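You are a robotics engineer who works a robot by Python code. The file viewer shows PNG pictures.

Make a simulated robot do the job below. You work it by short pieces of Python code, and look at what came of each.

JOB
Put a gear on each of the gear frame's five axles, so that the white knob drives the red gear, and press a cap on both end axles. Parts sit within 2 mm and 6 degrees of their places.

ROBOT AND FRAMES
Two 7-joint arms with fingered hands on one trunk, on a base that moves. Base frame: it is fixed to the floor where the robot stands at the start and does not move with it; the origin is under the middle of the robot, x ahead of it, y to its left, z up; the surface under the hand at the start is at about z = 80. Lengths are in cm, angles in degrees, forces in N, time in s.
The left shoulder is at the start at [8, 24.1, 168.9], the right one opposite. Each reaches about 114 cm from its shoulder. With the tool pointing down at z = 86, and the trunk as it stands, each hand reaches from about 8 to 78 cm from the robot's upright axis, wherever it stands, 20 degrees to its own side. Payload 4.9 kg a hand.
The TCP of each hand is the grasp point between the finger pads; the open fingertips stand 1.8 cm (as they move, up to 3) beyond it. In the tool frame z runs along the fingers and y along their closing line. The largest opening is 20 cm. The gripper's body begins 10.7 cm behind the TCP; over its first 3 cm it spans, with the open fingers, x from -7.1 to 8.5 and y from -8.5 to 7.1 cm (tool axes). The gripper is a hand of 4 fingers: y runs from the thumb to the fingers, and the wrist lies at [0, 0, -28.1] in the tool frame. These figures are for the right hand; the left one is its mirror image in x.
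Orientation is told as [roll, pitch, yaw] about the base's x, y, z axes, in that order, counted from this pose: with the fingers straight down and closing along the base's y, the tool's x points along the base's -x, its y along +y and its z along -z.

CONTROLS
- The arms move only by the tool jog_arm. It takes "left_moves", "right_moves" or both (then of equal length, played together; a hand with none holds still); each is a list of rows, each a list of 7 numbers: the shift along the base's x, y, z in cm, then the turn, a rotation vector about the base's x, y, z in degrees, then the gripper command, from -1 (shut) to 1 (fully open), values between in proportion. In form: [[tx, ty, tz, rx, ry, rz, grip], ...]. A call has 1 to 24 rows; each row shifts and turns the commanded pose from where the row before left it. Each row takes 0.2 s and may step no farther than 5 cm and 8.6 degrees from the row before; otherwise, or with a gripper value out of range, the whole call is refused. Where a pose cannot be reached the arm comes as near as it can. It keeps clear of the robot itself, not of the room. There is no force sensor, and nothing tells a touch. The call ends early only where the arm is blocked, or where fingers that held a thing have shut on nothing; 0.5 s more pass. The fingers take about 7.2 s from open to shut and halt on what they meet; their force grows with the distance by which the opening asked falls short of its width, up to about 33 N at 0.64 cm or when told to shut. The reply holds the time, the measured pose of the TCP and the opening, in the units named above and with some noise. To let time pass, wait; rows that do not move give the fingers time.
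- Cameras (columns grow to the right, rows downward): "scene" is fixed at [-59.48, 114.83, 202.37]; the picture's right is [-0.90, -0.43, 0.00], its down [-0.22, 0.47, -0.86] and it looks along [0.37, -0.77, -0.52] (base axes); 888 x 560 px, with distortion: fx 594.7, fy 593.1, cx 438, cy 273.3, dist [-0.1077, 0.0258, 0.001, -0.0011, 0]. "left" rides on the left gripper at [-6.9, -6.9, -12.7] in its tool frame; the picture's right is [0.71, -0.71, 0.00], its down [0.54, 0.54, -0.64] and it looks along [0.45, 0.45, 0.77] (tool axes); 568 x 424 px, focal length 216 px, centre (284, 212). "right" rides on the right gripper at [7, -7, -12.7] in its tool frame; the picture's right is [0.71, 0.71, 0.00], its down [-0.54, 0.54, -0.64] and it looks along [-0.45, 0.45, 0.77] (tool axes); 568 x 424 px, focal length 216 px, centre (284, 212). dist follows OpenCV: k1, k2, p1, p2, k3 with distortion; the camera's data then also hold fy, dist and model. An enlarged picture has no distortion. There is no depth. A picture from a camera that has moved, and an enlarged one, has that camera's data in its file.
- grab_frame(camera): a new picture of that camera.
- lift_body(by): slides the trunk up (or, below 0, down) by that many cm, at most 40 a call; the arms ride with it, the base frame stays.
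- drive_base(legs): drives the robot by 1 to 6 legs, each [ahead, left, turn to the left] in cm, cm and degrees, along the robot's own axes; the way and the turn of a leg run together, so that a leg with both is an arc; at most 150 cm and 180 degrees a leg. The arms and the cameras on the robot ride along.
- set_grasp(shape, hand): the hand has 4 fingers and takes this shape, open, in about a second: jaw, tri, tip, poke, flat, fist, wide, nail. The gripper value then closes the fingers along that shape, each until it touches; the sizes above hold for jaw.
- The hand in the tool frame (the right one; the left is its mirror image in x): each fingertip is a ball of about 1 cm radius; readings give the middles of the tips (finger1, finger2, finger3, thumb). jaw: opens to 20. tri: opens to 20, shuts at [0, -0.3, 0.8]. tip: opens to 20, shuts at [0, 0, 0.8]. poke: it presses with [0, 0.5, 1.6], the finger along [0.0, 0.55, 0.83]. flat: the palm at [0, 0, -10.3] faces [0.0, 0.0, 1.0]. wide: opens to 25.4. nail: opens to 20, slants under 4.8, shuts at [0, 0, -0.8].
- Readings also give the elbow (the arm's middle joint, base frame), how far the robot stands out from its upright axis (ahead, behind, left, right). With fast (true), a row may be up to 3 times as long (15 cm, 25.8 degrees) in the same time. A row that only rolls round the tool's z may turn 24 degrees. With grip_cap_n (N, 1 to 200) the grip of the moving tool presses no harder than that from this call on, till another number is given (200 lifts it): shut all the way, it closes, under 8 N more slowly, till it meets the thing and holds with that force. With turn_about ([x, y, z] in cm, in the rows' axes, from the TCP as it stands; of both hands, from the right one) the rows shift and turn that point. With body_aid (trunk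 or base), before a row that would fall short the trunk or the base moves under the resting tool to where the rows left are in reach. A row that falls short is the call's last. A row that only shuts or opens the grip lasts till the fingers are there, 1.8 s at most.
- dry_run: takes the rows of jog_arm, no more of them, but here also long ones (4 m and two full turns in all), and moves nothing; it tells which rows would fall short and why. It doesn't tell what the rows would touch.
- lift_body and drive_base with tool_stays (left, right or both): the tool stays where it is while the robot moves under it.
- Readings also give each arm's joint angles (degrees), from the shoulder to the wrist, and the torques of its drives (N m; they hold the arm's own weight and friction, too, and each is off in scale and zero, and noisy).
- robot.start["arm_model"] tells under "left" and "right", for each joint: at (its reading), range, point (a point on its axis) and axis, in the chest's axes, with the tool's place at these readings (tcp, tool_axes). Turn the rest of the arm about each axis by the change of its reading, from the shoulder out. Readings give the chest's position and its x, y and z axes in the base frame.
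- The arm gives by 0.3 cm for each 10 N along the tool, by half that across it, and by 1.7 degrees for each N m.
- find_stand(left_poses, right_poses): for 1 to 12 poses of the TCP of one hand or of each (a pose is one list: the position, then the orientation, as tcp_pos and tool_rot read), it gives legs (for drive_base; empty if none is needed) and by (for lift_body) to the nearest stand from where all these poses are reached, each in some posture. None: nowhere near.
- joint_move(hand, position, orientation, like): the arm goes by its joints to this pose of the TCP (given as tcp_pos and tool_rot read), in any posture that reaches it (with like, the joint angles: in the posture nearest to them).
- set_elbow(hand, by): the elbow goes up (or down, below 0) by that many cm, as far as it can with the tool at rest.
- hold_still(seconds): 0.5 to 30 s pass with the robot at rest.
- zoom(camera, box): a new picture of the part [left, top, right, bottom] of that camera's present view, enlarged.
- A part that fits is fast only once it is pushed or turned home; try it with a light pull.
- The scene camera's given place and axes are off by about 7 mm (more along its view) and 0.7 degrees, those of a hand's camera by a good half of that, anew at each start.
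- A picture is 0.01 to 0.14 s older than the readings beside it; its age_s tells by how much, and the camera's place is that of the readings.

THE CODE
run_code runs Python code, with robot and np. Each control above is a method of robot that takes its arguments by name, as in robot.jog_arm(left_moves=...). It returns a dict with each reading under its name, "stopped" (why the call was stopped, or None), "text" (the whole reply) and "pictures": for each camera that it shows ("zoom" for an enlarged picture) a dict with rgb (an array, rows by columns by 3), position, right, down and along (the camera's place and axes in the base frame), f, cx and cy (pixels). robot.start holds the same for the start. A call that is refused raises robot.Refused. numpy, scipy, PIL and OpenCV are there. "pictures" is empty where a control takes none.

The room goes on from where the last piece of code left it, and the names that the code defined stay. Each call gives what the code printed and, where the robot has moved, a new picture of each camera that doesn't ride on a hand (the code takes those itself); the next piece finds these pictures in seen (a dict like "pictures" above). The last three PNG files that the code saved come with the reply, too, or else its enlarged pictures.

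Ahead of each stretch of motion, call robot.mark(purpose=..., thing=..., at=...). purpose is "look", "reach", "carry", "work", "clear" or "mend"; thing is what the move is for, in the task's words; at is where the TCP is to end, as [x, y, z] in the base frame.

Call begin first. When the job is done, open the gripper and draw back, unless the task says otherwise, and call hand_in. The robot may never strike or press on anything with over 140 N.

Request:
begin()

```text
The code runs in /workdir/runs/start0.
clock: 0.0
left_tcp_pos: [67.18, 10.05, 114.49]
left_tool_rot: [0.1, 0.1, 0.0]
left_grip_width: 19.99
left_shape: jaw
left_fingertips: [[-10.99, 0.07, 0.8], [0.08, 10.99, 0.77], [11.08, -0.03, 0.78], [0.04, -10.98, 0.72]]
left_joint angles: [-16.3, 22.5, 3.9, 92.5, -1.6, -114.8, 102.0]
left_joint torques: [2.1, 29.56, -2.8, 11.68, -0.23, 0.26, -0.29]
left_elbow: [27.94, 18.35, 129.27]
right_tcp_pos: [60.01, -31.66, 115.82]
right_tool_rot: [0.0, 0.1, 0.0]
right_grip_width: 19.97
right_shape: jaw
right_fingertips: [[10.94, 0.02, 0.78], [-0.07, 10.93, 0.81], [-10.95, 0.01, 0.8], [0.1, -11.01, 0.82]]
right_joint angles: [63.6, 69.8, -106.8, 107.7, 65.2, -81.1, -40.9]
right_joint torques: [0.02, 29.22, 10.69, 4.5, -0.28, -0.35, -0.16]
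right_elbow: [29.95, -59.62, 152.19]
trunk travel left (down, up): [-70.7, 13.3]
robot x, y, heading: [-0.3, 0.14, -0.2]
stands out: [79.1, 30.0, 33.5, 68.4]
chest position: [0.71, -0.24, 168.95]
chest axes: [[1.0, 0.0, -0.0042], [0.0, 1.0, 0.0017], [0.0042, -0.0017, 1.0]]
at 0 s; pictures: scene
```

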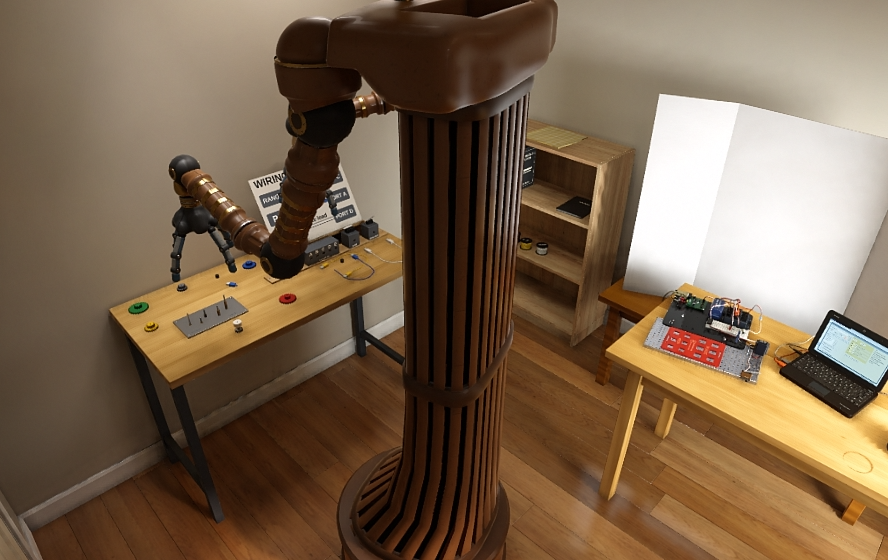

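```python
from PIL import Image
import cv2, json
def save(p, name, scale=1):
    im=Image.fromarray(np.asarray(p['rgb']).astype(np.uint8))
    if scale!=1: im=im.resize((int(im.width*scale),int(im.height*scale)),Image.LANCZOS)
    im.save(name)
r=robot.zoom(camera='scene',box=[110,240,310,366])
print(r['text']); z=r['pictures']['zoom']; print({k:v for k,v in z.items() if k!='rgb'}, z['rgb'].shape)
save(z,'z1.png'); Z1=z
L0=robot.grab_frame(camera='left')['pictures']['left']; save(L0,'l0.png',2)
R0=robot.grab_frame(camera='right')['pictures']['right']; save(R0,'r0.png',2)
print({k:v for k,v in L0.items() if k!='rgb'})
print(robot.start.keys())
print(robot.start['arm_model'])
```

```text
4.22 times; it has an f, cx and cy of its own
{'position': array([-59.48, 114.83, 202.37]), 'right': array([-0.904 , -0.4276,  0.    ]), 'down': array([-0.2217,  0.4686, -0.8552]), 'along': array([ 0.3657, -0.773 , -0.5184]), 'f': 2510.0, 'cx': 1430.6, 'cy': 151.8, 'age_s': 0.091} (562, 888, 3)
{'position': array([ 74.03,   3.05, 127.02]), 'right': array([-0.708 , -0.7062,  0.0014]), 'down': array([-0.5397,  0.5424,  0.6439]), 'along': array([-0.4555,  0.4551, -0.7652]), 'f': 216.3, 'cx': 284.0, 'cy': 212.0, 'age_s': 0.102}
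dict_keys(['stopped', 'text', 'clock', 'left_tcp_pos', 'left_tool_rot', 'left_grip_width', 'left_shape', 'left_fingertips', 'left_joint angles', 'left_joint torques', 'left_elbow', 'right_tcp_pos', 'right_tool_rot', 'right_grip_width', 'right_shape', 'right_fingertips', 'right_joint angles', 'right_joint torques', 'right_elbow', 'trunk travel left (down, up)', 'robot x, y, heading', 'stands out', 'chest position', 'chest axes', 'pictures', 'arm_model'])
{'left': {'at': [-16.27, 22.5, 3.87, 92.5, -1.64, -114.77, 102.0], 'range': [[-107.0, 107.0], [-66.0, 124.0], [-147.0, 147.0], [2.0, 147.0], [-164.0, 164.0], [-115.0, 115.0], [-172.0, 172.0]], 'point': [[7.24, 24.4, 11.04], [7.29, 24.38, 0.01], [12.27, 22.92, -12.37], [27.63, 18.72, -39.63], [41.02, 15.75, -37.75], [65.86, 10.48, -25.8], [65.91, 10.46, -32.79]], 'axis': [[-0.0042, 0.0017, 1.0], [-0.2802, -0.9599, 0.0004], [-0.3713, 0.1088, 0.9221], [-0.2197, -0.9752, 0.0266], [-0.885, 0.1878, -0.4259], [-0.2079, -0.9781, 0.0007], [-0.0074, 0.0023, 1.0]], 'slides': [False, False, False, False, False, False, False], 'tcp': [66.07, 10.41, -53.87], 'tool_axes': [[-1.0, 0.0001, -0.0074], [0.0001, 1.0, -0.0023], [0.0074, -0.0023, -1.0]]}, 'right': {'at': [63.6, 69.78, -106.81, 107.71, 65.22, -81.13, -40.88], 'range': [[-107.0, 107.0], [-66.0, 124.0], [-147.0, 147.0], [2.0, 147.0], [-164.0, 164.0], [-115.0, 115.0], [-172.0, 172.0]], 'point': [[7.24, -23.79, 11.12], [7.29, -23.81, 0.09], [12.9, -35.09, -4.51], [29.38, -59.29, -16.34], [40.62, -52.1, -20.04], [58.81, -31.15, -24.3], [58.86, -31.17, -31.3]], 'axis': [[0.0042, -0.0017, -1.0], [-0.8957, -0.4447, -0.003], [0.4187, -0.8411, -0.3425], [0.4024, -0.1663, 0.9002], [0.6481, 0.7462, -0.1519], [0.7557, -0.6549, 0.0068], [0.0067, -0.0027, -1.0]], 'slides': [False, False, False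, False, False, False, False], 'tcp': [59.0, -31.23, -52.37], 'tool_axes': [[-1.0, 0.0007, -0.0067], [0.0007, 1.0, -0.0027], [0.0067, -0.0027, -1.0]]}}
at 0 s; pictures: z1.png, l0.png, r0.png
```

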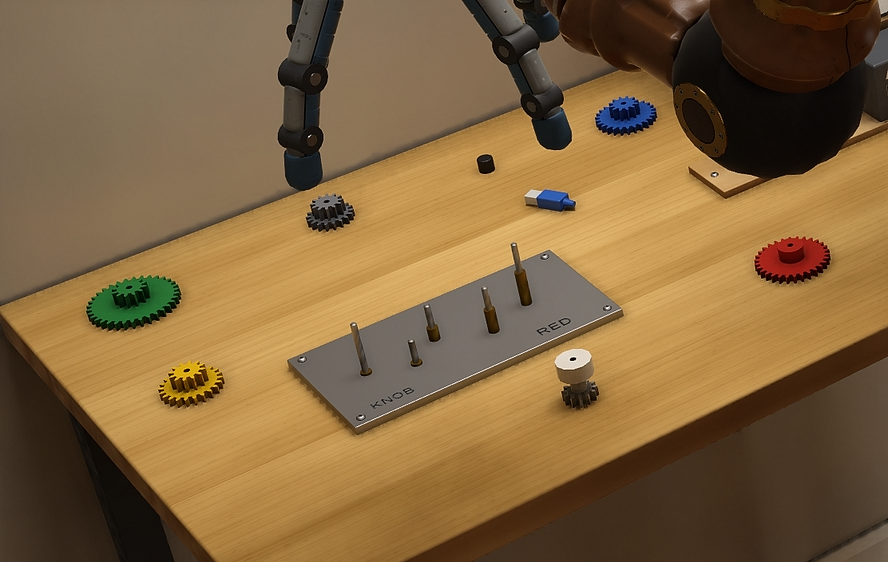

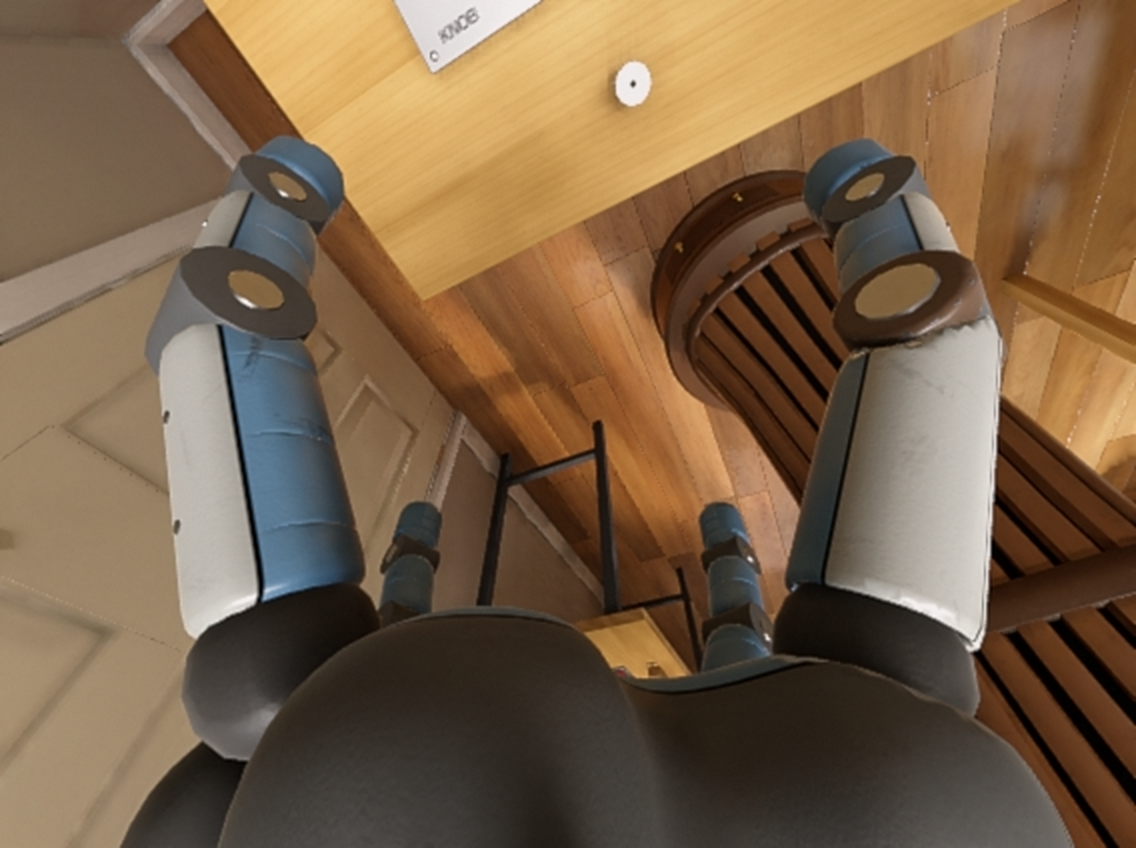

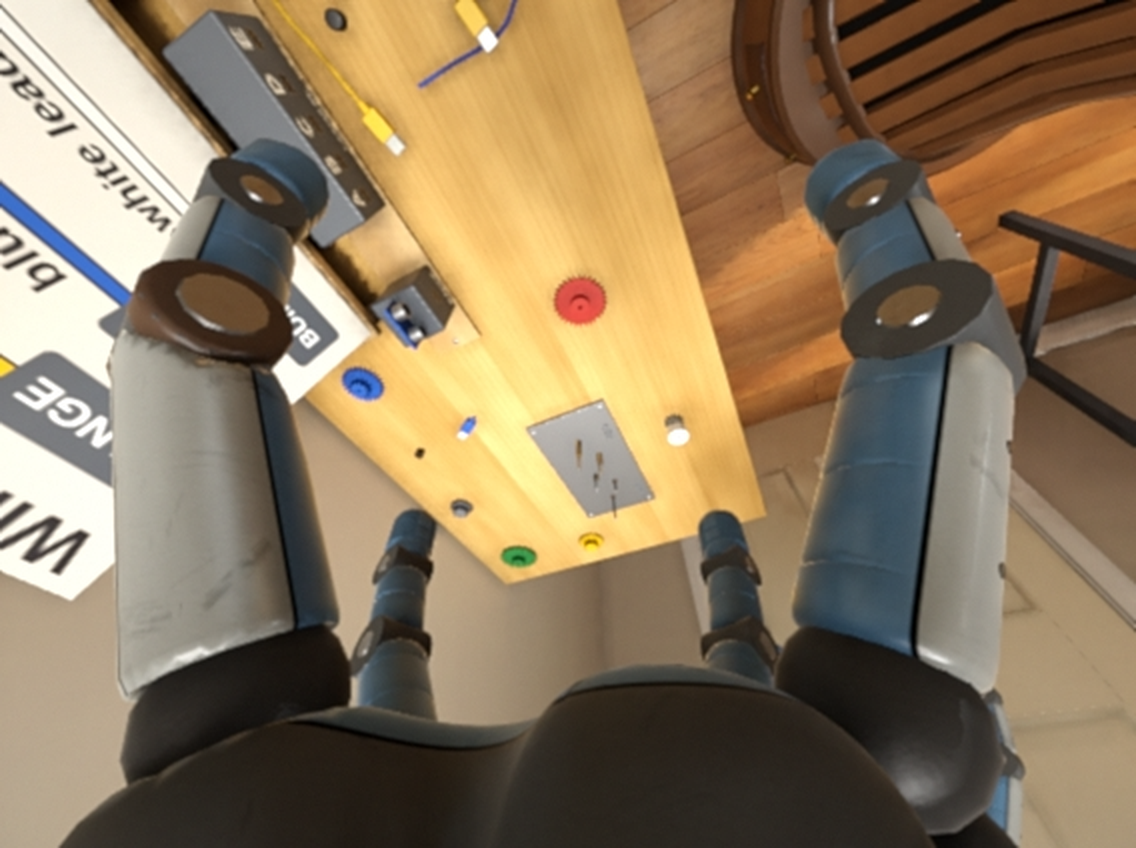

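```python
def zoom(cam,box,name=None):
    z=robot.zoom(camera=cam,box=[int(b) for b in box])['pictures']['zoom']
    if name: save(z,name)
    return z
Za=zoom('scene',[160,280,260,343],'a.png')
Zb=zoom('scene',[115,275,215,338],'b.png')
Zc=zoom('scene',[270,215,420,310],'c.png')
for z in (Za,Zb,Zc): print({k:v for k,v in z.items() if k!='rgb'}, z['rgb'].shape)
```

```text
{'position': array([-59.48, 114.83, 202.37]), 'right': array([-0.904 , -0.4276,  0.    ]), 'down': array([-0.2217,  0.4686, -0.8552]), 'along': array([ 0.3657, -0.773 , -0.5184]), 'f': 5032.6, 'cx': 2407.2, 'cy': -49.4, 'age_s': 0.091} (562, 888, 3)
{'position': array([-59.48, 114.83, 202.37]), 'right': array([-0.904 , -0.4276,  0.    ]), 'down': array([-0.2217,  0.4686, -0.8552]), 'along': array([ 0.3657, -0.773 , -0.5184]), 'f': 4936.1, 'cx': 2764.6, 'cy': -2.7, 'age_s': 0.091} (562, 888, 3)
{'position': array([-59.48, 114.83, 202.37]), 'right': array([-0.904 , -0.4276,  0.    ]), 'down': array([-0.2217,  0.4686, -0.8552]), 'along': array([ 0.3657, -0.773 , -0.5184]), 'f': 3479.0, 'cx': 992.5, 'cy': 345.4, 'age_s': 0.091} (562, 888, 3)
at 0 s; pictures: a.png, b.png, c.png
```

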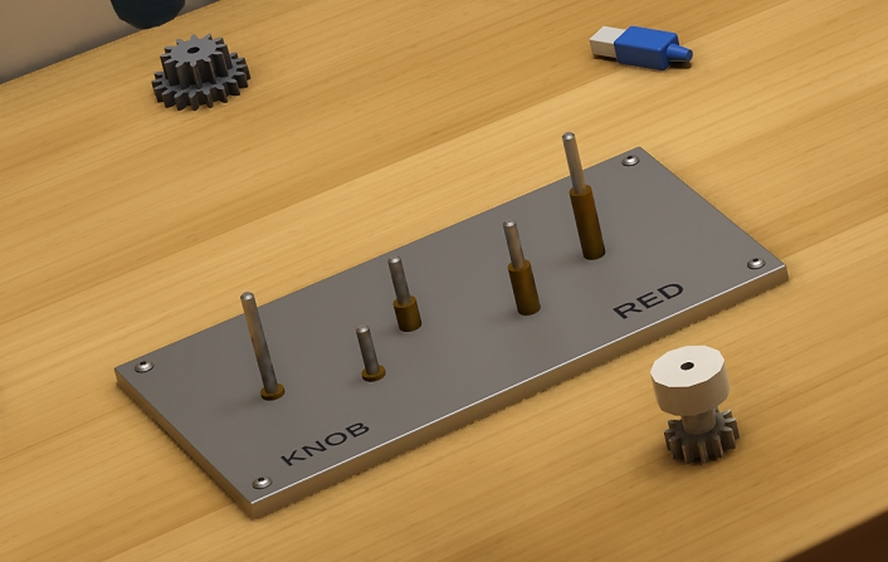

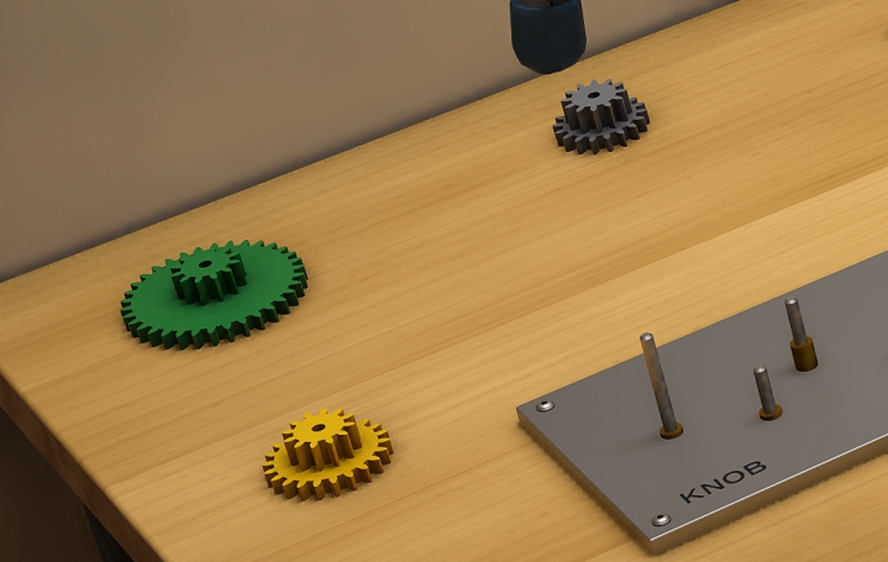

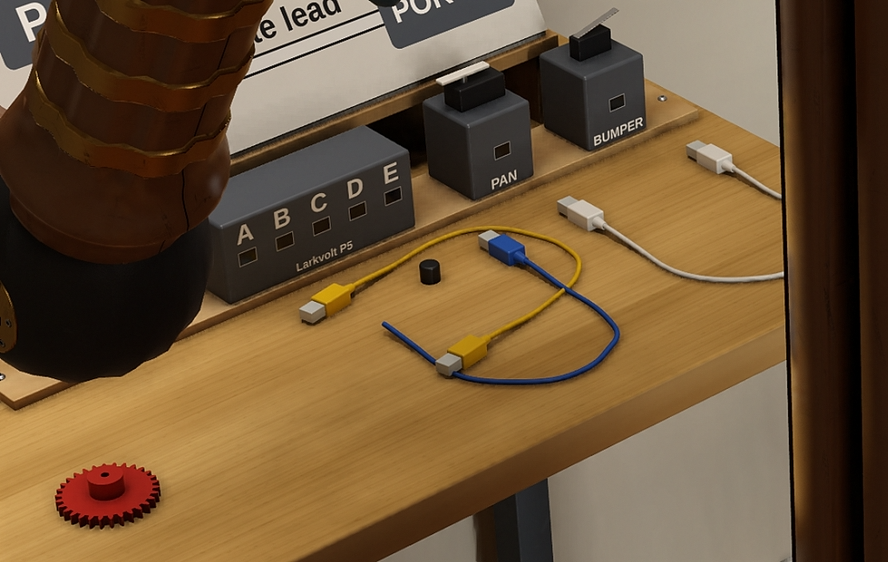

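```python
Zd=zoom('scene',[205,245,305,308],'a.png')
Ze=zoom('right',[215,180,355,300],'b.png')
Zf=zoom('right',[130,0,300,127],'c.png')
for z in (Zd,Ze,Zf): print({k:v for k,v in z.items() if k!='rgb'}, z['rgb'].shape)
```

```text
{'position': array([-59.48, 114.83, 202.37]), 'right': array([-0.904 , -0.4276,  0.    ]), 'down': array([-0.2217,  0.4686, -0.8552]), 'along': array([ 0.3657, -0.773 , -0.5184]), 'f': 5124.1, 'cx': 2038.9, 'cy': 253.7, 'age_s': 0.091} (562, 888, 3)
{'position': array([ 52.94, -38.59, 128.62]), 'right': array([-0.706 ,  0.7082,  0.0027]), 'down': array([0.544 , 0.54  , 0.6423]), 'along': array([ 0.4534,  0.455 , -0.7665]), 'f': 764.4, 'cx': 280.5, 'cy': 113.1, 'age_s': 0.093} (424, 568, 3)
{'position': array([ 52.94, -38.59, 128.62]), 'right': array([-0.706 ,  0.7082,  0.0027]), 'down': array([0.544 , 0.54  , 0.6423]), 'along': array([ 0.4534,  0.455 , -0.7665]), 'f': 722.3, 'cx': 514.4, 'cy': 707.8, 'age_s': 0.093} (424, 568, 3)
at 0 s; pictures: a.png, b.png, c.png
```

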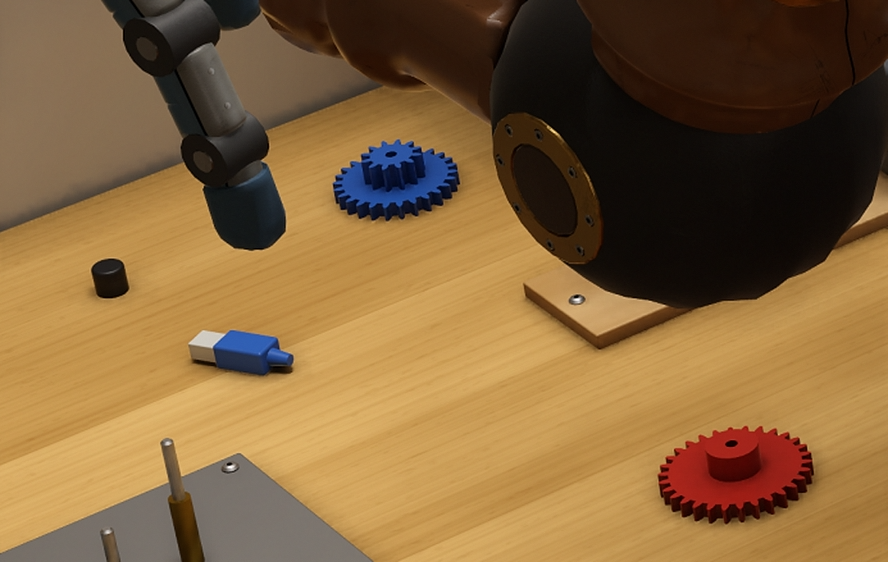

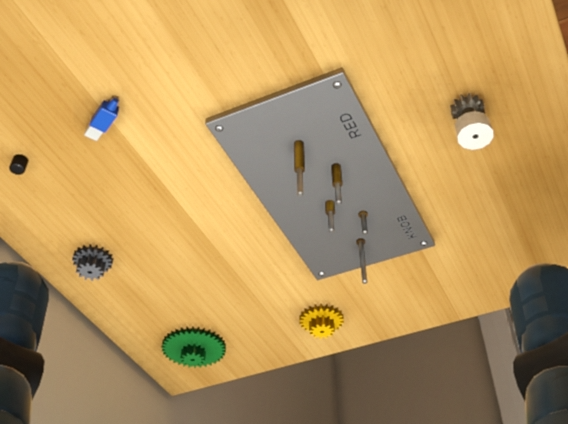

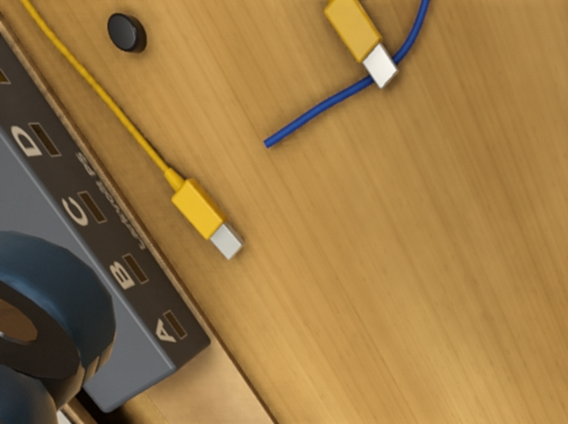

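```python
def ray(p,u,v):
    d=np.array(p['along'])+np.array(p['right'])*(u-p['cx'])/p['f']+np.array(p['down'])*(v-p['cy'])/p['f']
    return np.array(p['position'],float), d/np.linalg.norm(d)
def onz(p,u,v,z):
    o,d=ray(p,u,v); return o+d*(z-o[2])/d[2]
def proj(p,X):
    X=np.asarray(X,float)-np.array(p['position']); w=X@np.array(p['along'])
    return np.stack([p['cx']+p['f']*(X@np.array(p['right']))/w, p['cy']+p['f']*(X@np.array(p['down']))/w],-1)
def tri(*obs):
    A=np.zeros((3,3));b=np.zeros(3)
    rs=[ray(*o) for o in obs]
    for o,d in rs:
        M=np.eye(3)-np.outer(d,d);A+=M;b+=M@o
    X=np.linalg.solve(A,b)
    return X,[round(float(np.linalg.norm(np.cross(X-o,d))),2) for o,d in rs]
np.set_printoptions(precision=2,suppress=True,linewidth=160)
pts={'A1top':((Za,247,296),(Ze,364.5,281)),'A2top':((Za,362,329),(Ze,364.5,231)),'A3top':((Za,394,260),(Ze,331,229)),'A4top':((Za,509,224),(Ze,339,202)),'A5top':((Za,568,135),(Ze,300.5,192)),
's1':((Za,143.5,366),(Ze,321,273.5)),'s2':((Za,261.5,482),(Ze,424,243)),'s3':((Za,756,263),(Ze,337,84.5)),'s4':((Za,630.5,159.5),(Ze,219.5,127.5)),
'knob':((Za,687,366),(Ze,475.5,136),(L0,316.3,41.8)),'gray':((Za,193.5,50),(Ze,92,270)),'green':((Zb,206,264),(Ze,192,359)),'yellow':((Zb,318.5,428),(Ze,322.5,331)),
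'red':((Zd,731,443.5),(R0,290,151.5)),'blue':((Zd,391,154),(R0,179.5,194)),'cap1':((Zd,108,266),(Ze,17,167)),'cap2':((Zc,429,265),(Zf,123,31))}
for k,o in pts.items(): print(k,*tri(*o))
for k,uv in {'b1':(273,394),'b2':(374,375),'b3':(409.5,326),'b4':(528,309),'b5':(594.5,254)}.items(): print(k,onz(Za,*uv,81))
```

```text
A1top [86.09  4.54 87.8 ] [0.65, 0.65]
A2top [83.45  1.85 85.36] [0.6, 0.6]
A3top [84.54 -1.28 86.4 ] [0.6, 0.6]
A4top [81.04 -4.18 87.48] [0.5, 0.5]
A5top [81.3  -8.35 89.16] [0.58, 0.58]
s1 [91.94  5.55 83.23] [0.7, 0.7]
s2 [82.23  9.02 83.11] [0.57, 0.57]
s3 [ 74.97 -10.61  83.53] [0.29, 0.29]
s4 [ 84.45 -13.99  83.75] [0.51, 0.51]
knob [69.65 -0.44 85.96] [0.69, 0.69, 0.99]
gray [105.6  -10.96  84.69] [1.02, 1.02]
green [110.73   5.51  84.29] [1.0, 1.0]
yellow [97.5  11.58 84.16] [0.82, 0.82]
red [ 66.17 -23.48  84.69] [0.16, 0.16]
blue [ 93.24 -34.83  85.51] [0.73, 0.73]
cap1 [ 99.12 -23.01  84.4 ] [0.83, 0.83]
cap2 [ 62.73 -52.8   85.11] [0.7, 0.7]
b1 [89.65  2.33 81.  ]
b2 [86.9  -0.42 81.  ]
b3 [88.12 -3.65 81.  ]
b4 [84.55 -6.68 81.  ]
b5 [ 84.89 -10.96  81.  ]
at 0 s; pictures: none, as the robot has not moved
```

```python
import time
S0=robot.grab_frame(camera='scene')['pictures']['scene']
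print({k:v for k,v in S0.items() if k!='rgb'})
def scene_px(X):
    X=np.asarray(X,float)-S0['position']; w=X@S0['along']; x=X@S0['right']/w; y=X@S0['down']/w
    k1,k2,p1,p2=-0.1077,0.0258,0.001,-0.0011; r2=x*x+y*y; k=1+k1*r2+k2*r2*r2
    return np.array([438+594.7*(x*k+2*p1*x*y+p2*(r2+2*x*x)),273.3+593.1*(y*k+p1*(r2+2*y*y)+2*p2*x*y)])
def rect(p,c,half,n=500,z=None):
    c=np.asarray(c,float); g=np.linspace(-half,half,n)
    XX,YY=np.meshgrid(g,-g)   # picture right = +x, up = +y
    P=np.stack([c[0]+XX,c[1]+YY,np.full_like(XX,c[2] if z is None else z)],-1)
    uv=proj(p,P).astype(np.float32)
    return cv2.remap(np.asarray(p['rgb']).astype(np.uint8),uv[...,0],uv[...,1],cv2.INTER_CUBIC)
ZT=84.0
tops={'yellow':onz(Zb,318.5,428,ZT),'gray':onz(Za,193.5,50,ZT),'green':onz(Zb,206,264,ZT),'blue':onz(Zd,391,154,ZT),'red':onz(Zd,731,443.5,ZT),'knob':onz(Za,687,366,ZT+2.2)}
GZ={}; tiles=[]; raw=[]
for k,c in tops.items():
    u,v=scene_px(c-[0,0,1.5 if k!='knob' else 2.2]); z=zoom('scene',[u-20,v-13,u+20,v+13]); GZ[k]=z
    t=rect(z,c if k!='knob' else c-[0,0,3.2],6,600)
    t=(255*(t/255.)**0.6).astype(np.uint8)
    tiles.append(t); raw.append((255*(z['rgb'][:,144:744]/255.)**0.7).astype(np.uint8)); print(k,c,z['f'])
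Image.fromarray(np.vstack([np.hstack(tiles[:3]),np.hstack(tiles[3:])])).save('a.png')
Image.fromarray(np.vstack([np.hstack(raw[:3]),np.hstack(raw[3:])])).save('b.png')
```

```text
{'position': array([-59.48, 114.83, 202.37]), 'right': array([-0.9 , -0.43,  0.  ]), 'down': array([-0.22,  0.47, -0.86]), 'along': array([ 0.37, -0.77, -0.52]), 'f': 594.7, 'cx': 438.0, 'cy': 273.3, 'fy': 593.1, 'dist': array([-0.11,  0.03,  0.  , -0.  ,  0.  ]), 'model': 'radial', 'age_s': 0.091}
yellow [99.07 10.99 84.  ] 8515.7
gray [108.35 -12.47  84.  ] 8515.7
green [112.92   4.55  84.  ] 8515.7
blue [ 96.39 -37.24  84.  ] 8515.7
red [ 67.1  -24.29  84.  ] 8515.7
knob [69.99 -1.18 86.2 ] 8515.7
at 0 s; pictures: a.png, b.png
```

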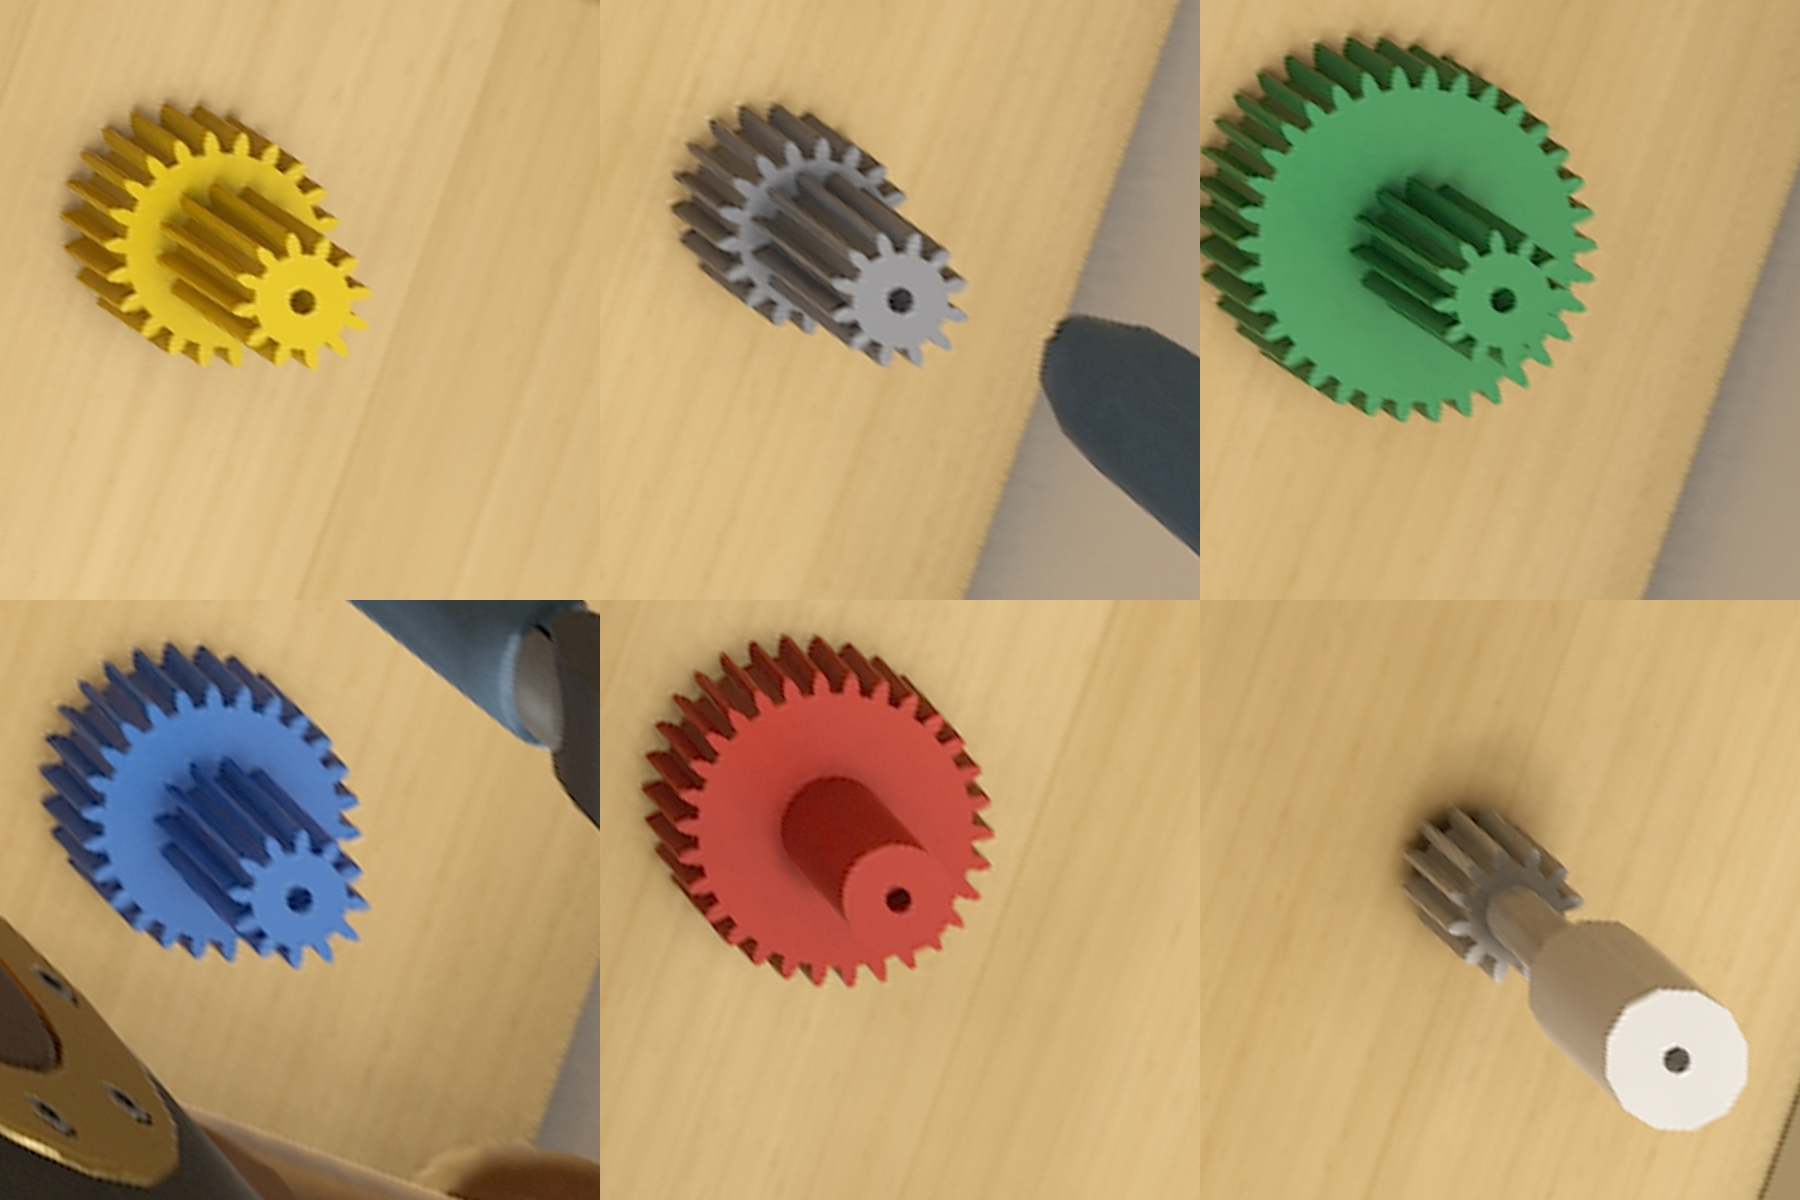

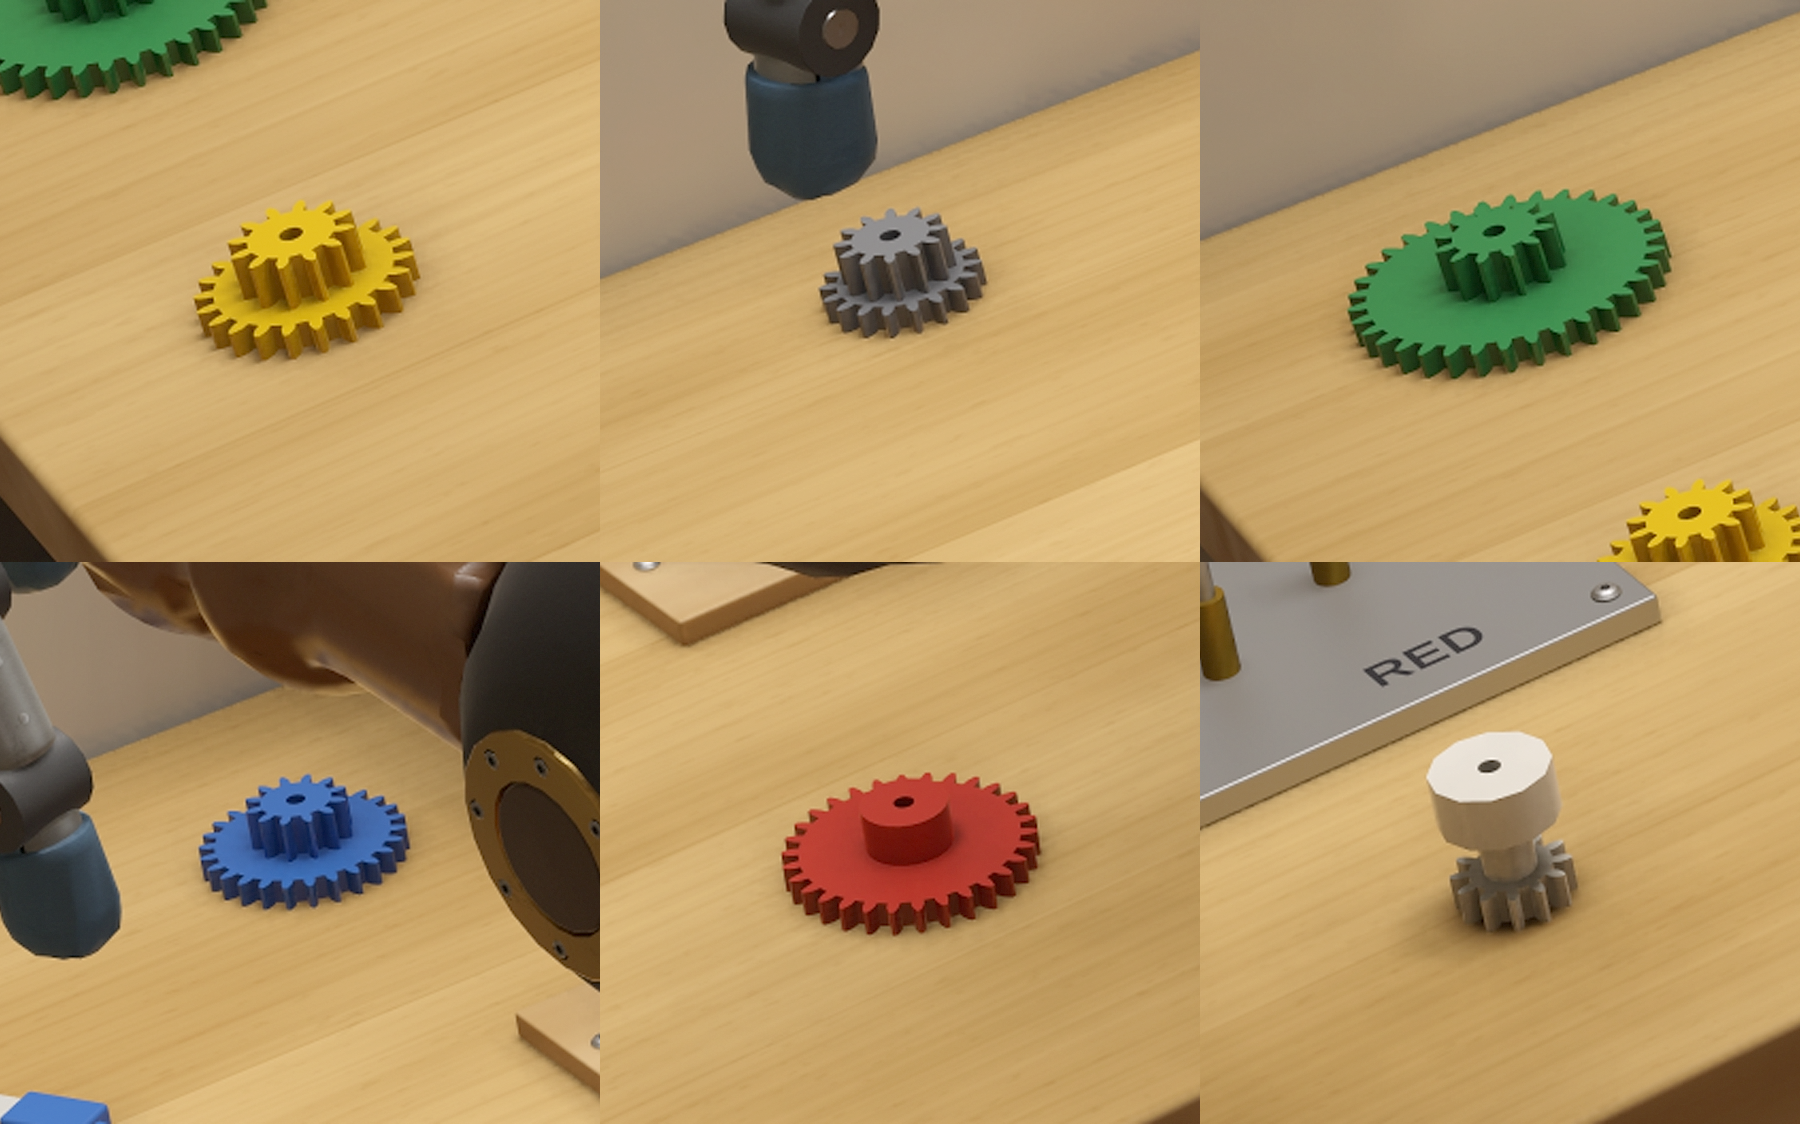

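```python
np.set_printoptions(precision=4,suppress=True,linewidth=160)
for i in range(4):
    r=robot.grab_frame(camera='right'); p=r['pictures']['right']; print(p['position'],p['right'],p['down'],p['along'],p['age_s'],p['rgb'].astype(float).mean())
print(r.keys(), r['text'])
np.set_printoptions(precision=2,suppress=True,linewidth=160)
from scipy.ndimage import map_coordinates
from scipy.optimize import minimize, least_squares
def samp(p,P,img=None):
    uv=proj(p,P); g=p['rgb'].astype(float).sum(-1) if img is None else img
    return map_coordinates(g,[uv[...,1],uv[...,0]],order=1,mode='nearest')
for k,c in tops.items():
    if k=='knob': continue
    z=GZ[k]; c=onz(z,*proj(z,c),82.0)-[0,0,1.2]
    g=np.log(z['rgb'].astype(float).sum(-1)+10)
    best=[]
    th=np.radians(np.linspace(80,210,400))
    for N in range(14,42):
        rr=N*0.1+0.03
        P=c+np.stack([rr*np.cos(th),rr*np.sin(th),0*th],-1)
        s=samp(z,P,g); s=s-np.polyval(np.polyfit(th,s,3),th)
        best.append((round(abs(np.mean(s*np.exp(1j*N*th))),3),N))
    print(k,c,sorted(best)[::-1][:4])
for nm,uv,zz in [('tbl nearL',(170,383),80),('tbl farL',(110,308),80),('tbl nearR',(402,272),80),('corner',(30,530),0),('wall',(400,328),0),('legNL',(219,520),0),('legFL',(172,460),0),('legFR',(361,354),0),('t2',(605,350),75),('t2leg',(607,497),0)]:
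    zz_=zoom('scene',[max(uv[0]-20,0),uv[1]-13,uv[0]+20,uv[1]+13]); print(nm,onz(zz_,444,281,zz))
```

```text
[ 52.94 -38.59 128.62] [-0.706   0.7082  0.0027] [0.544  0.54   0.6423] [ 0.4534  0.455  -0.7665] 0.093 126.76151701877934
[ 52.94 -38.59 128.62] [-0.706   0.7082  0.0027] [0.544  0.54   0.6423] [ 0.4534  0.455  -0.7665] 0.093 124.23128986181239
[ 52.94 -38.59 128.62] [-0.706   0.7082  0.0027] [0.544  0.54   0.6423] [ 0.4534  0.455  -0.7665] 0.093 120.31213460005316
[ 52.94 -38.59 128.62] [-0.706   0.7082  0.0027] [0.544  0.54   0.6423] [ 0.4534  0.455  -0.7665] 0.093 120.26710044069448
dict_keys(['stopped', 'text', 'taken', 'pictures']) taken
yellow [101.76   9.25  80.8 ] [(np.float64(0.321), 22), (np.float64(0.264), 21), (np.float64(0.228), 23), (np.float64(0.142), 20)]
gray [111.2  -14.61  80.8 ] [(np.float64(0.348), 18), (np.float64(0.319), 19), (np.float64(0.228), 17), (np.float64(0.185), 20)]
green [115.84   2.69  80.8 ] [(np.float64(0.401), 34), (np.float64(0.339), 35), (np.float64(0.309), 33), (np.float64(0.162), 36)]
blue [ 99.04 -39.79  80.8 ] [(np.float64(0.369), 27), (np.float64(0.344), 26), (np.float64(0.235), 28), (np.float64(0.14), 25)]
red [ 69.25 -26.63  80.8 ] [(np.float64(0.37), 31), (np.float64(0.35), 30), (np.float64(0.24), 32), (np.float64(0.161), 29)]
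tbl nearL [73.8  27.25 80.  ]
tbl farL [126.67   7.15  80.  ]
tbl nearR [ 40.23 -62.4   80.  ]
corner [145.54  60.83  -0.  ]
wall [  77.06 -123.11    0.  ]
legNL [80.87 21.2  -0.  ]
legFL [121.2    7.04   0.  ]
legFR [ 84.81 -93.37   0.  ]
t2 [-43.33 -53.59  75.  ]
t2leg [-55.53 -56.04   0.  ]
at 0 s; pictures: 029_zoom.png, 030_zoom.png, 031_zoom.png
```

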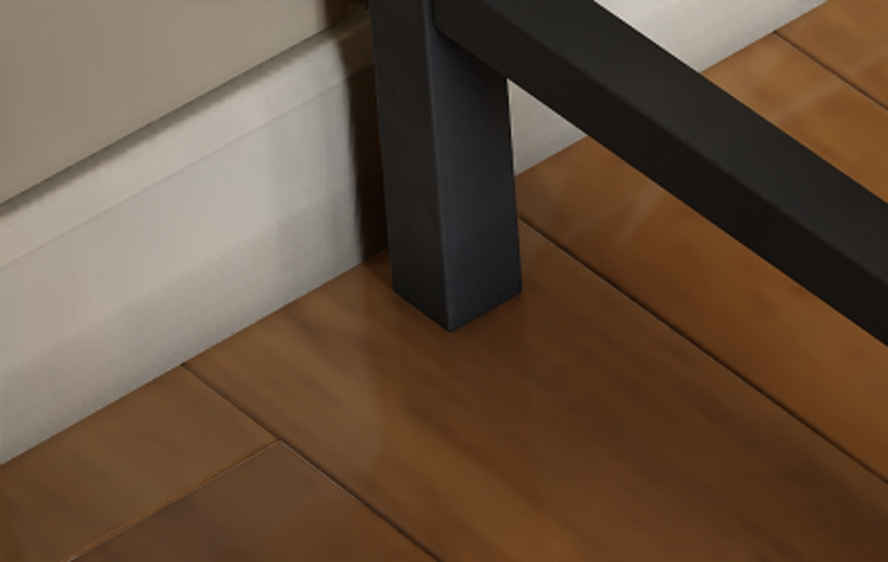

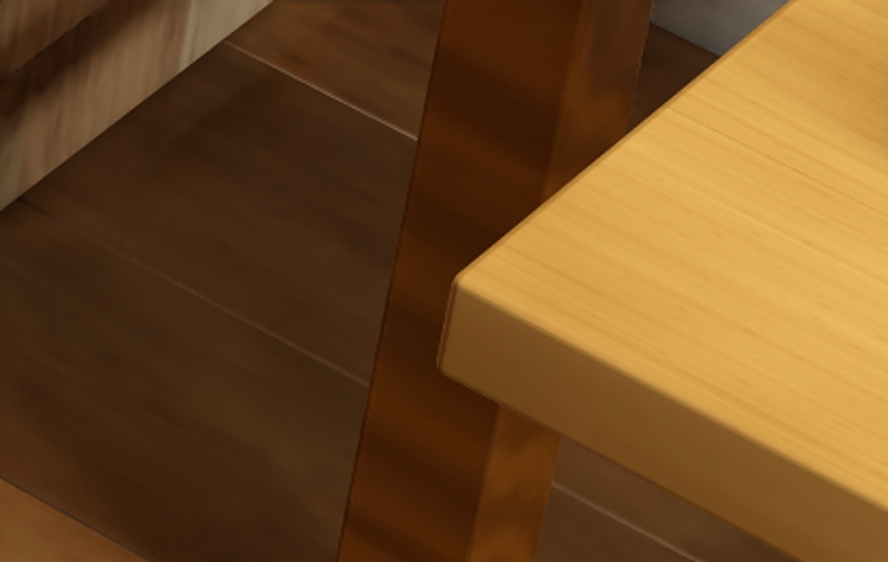

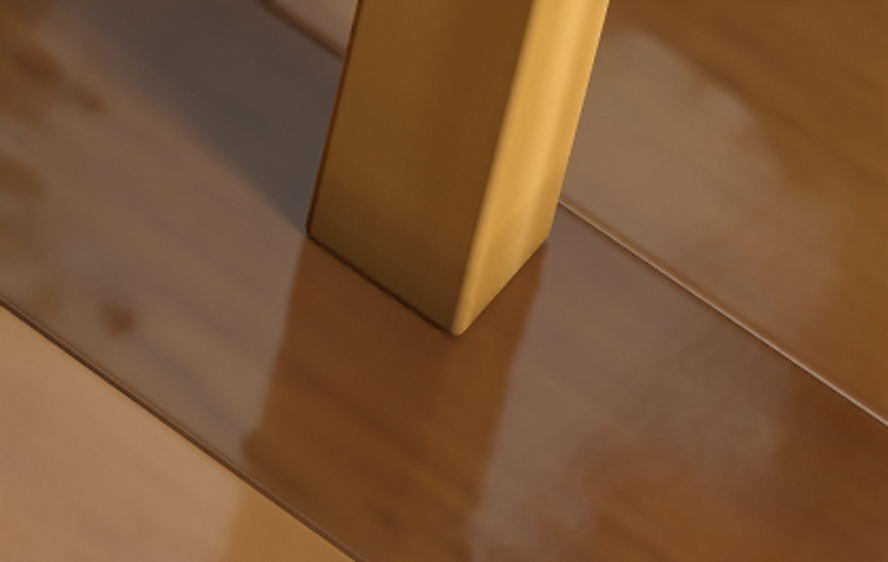

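```python
Zg=zoom('scene',[160,140,400,300],'a.png')
Zh=zoom('right',[90,130,270,265]); save(Zh,'b.png',2)
Zi=zoom('left',[170,0,350,135]); save(Zi,'c.png',2)
```

```text
at 0 s; pictures: a.png, b.png, c.png
```

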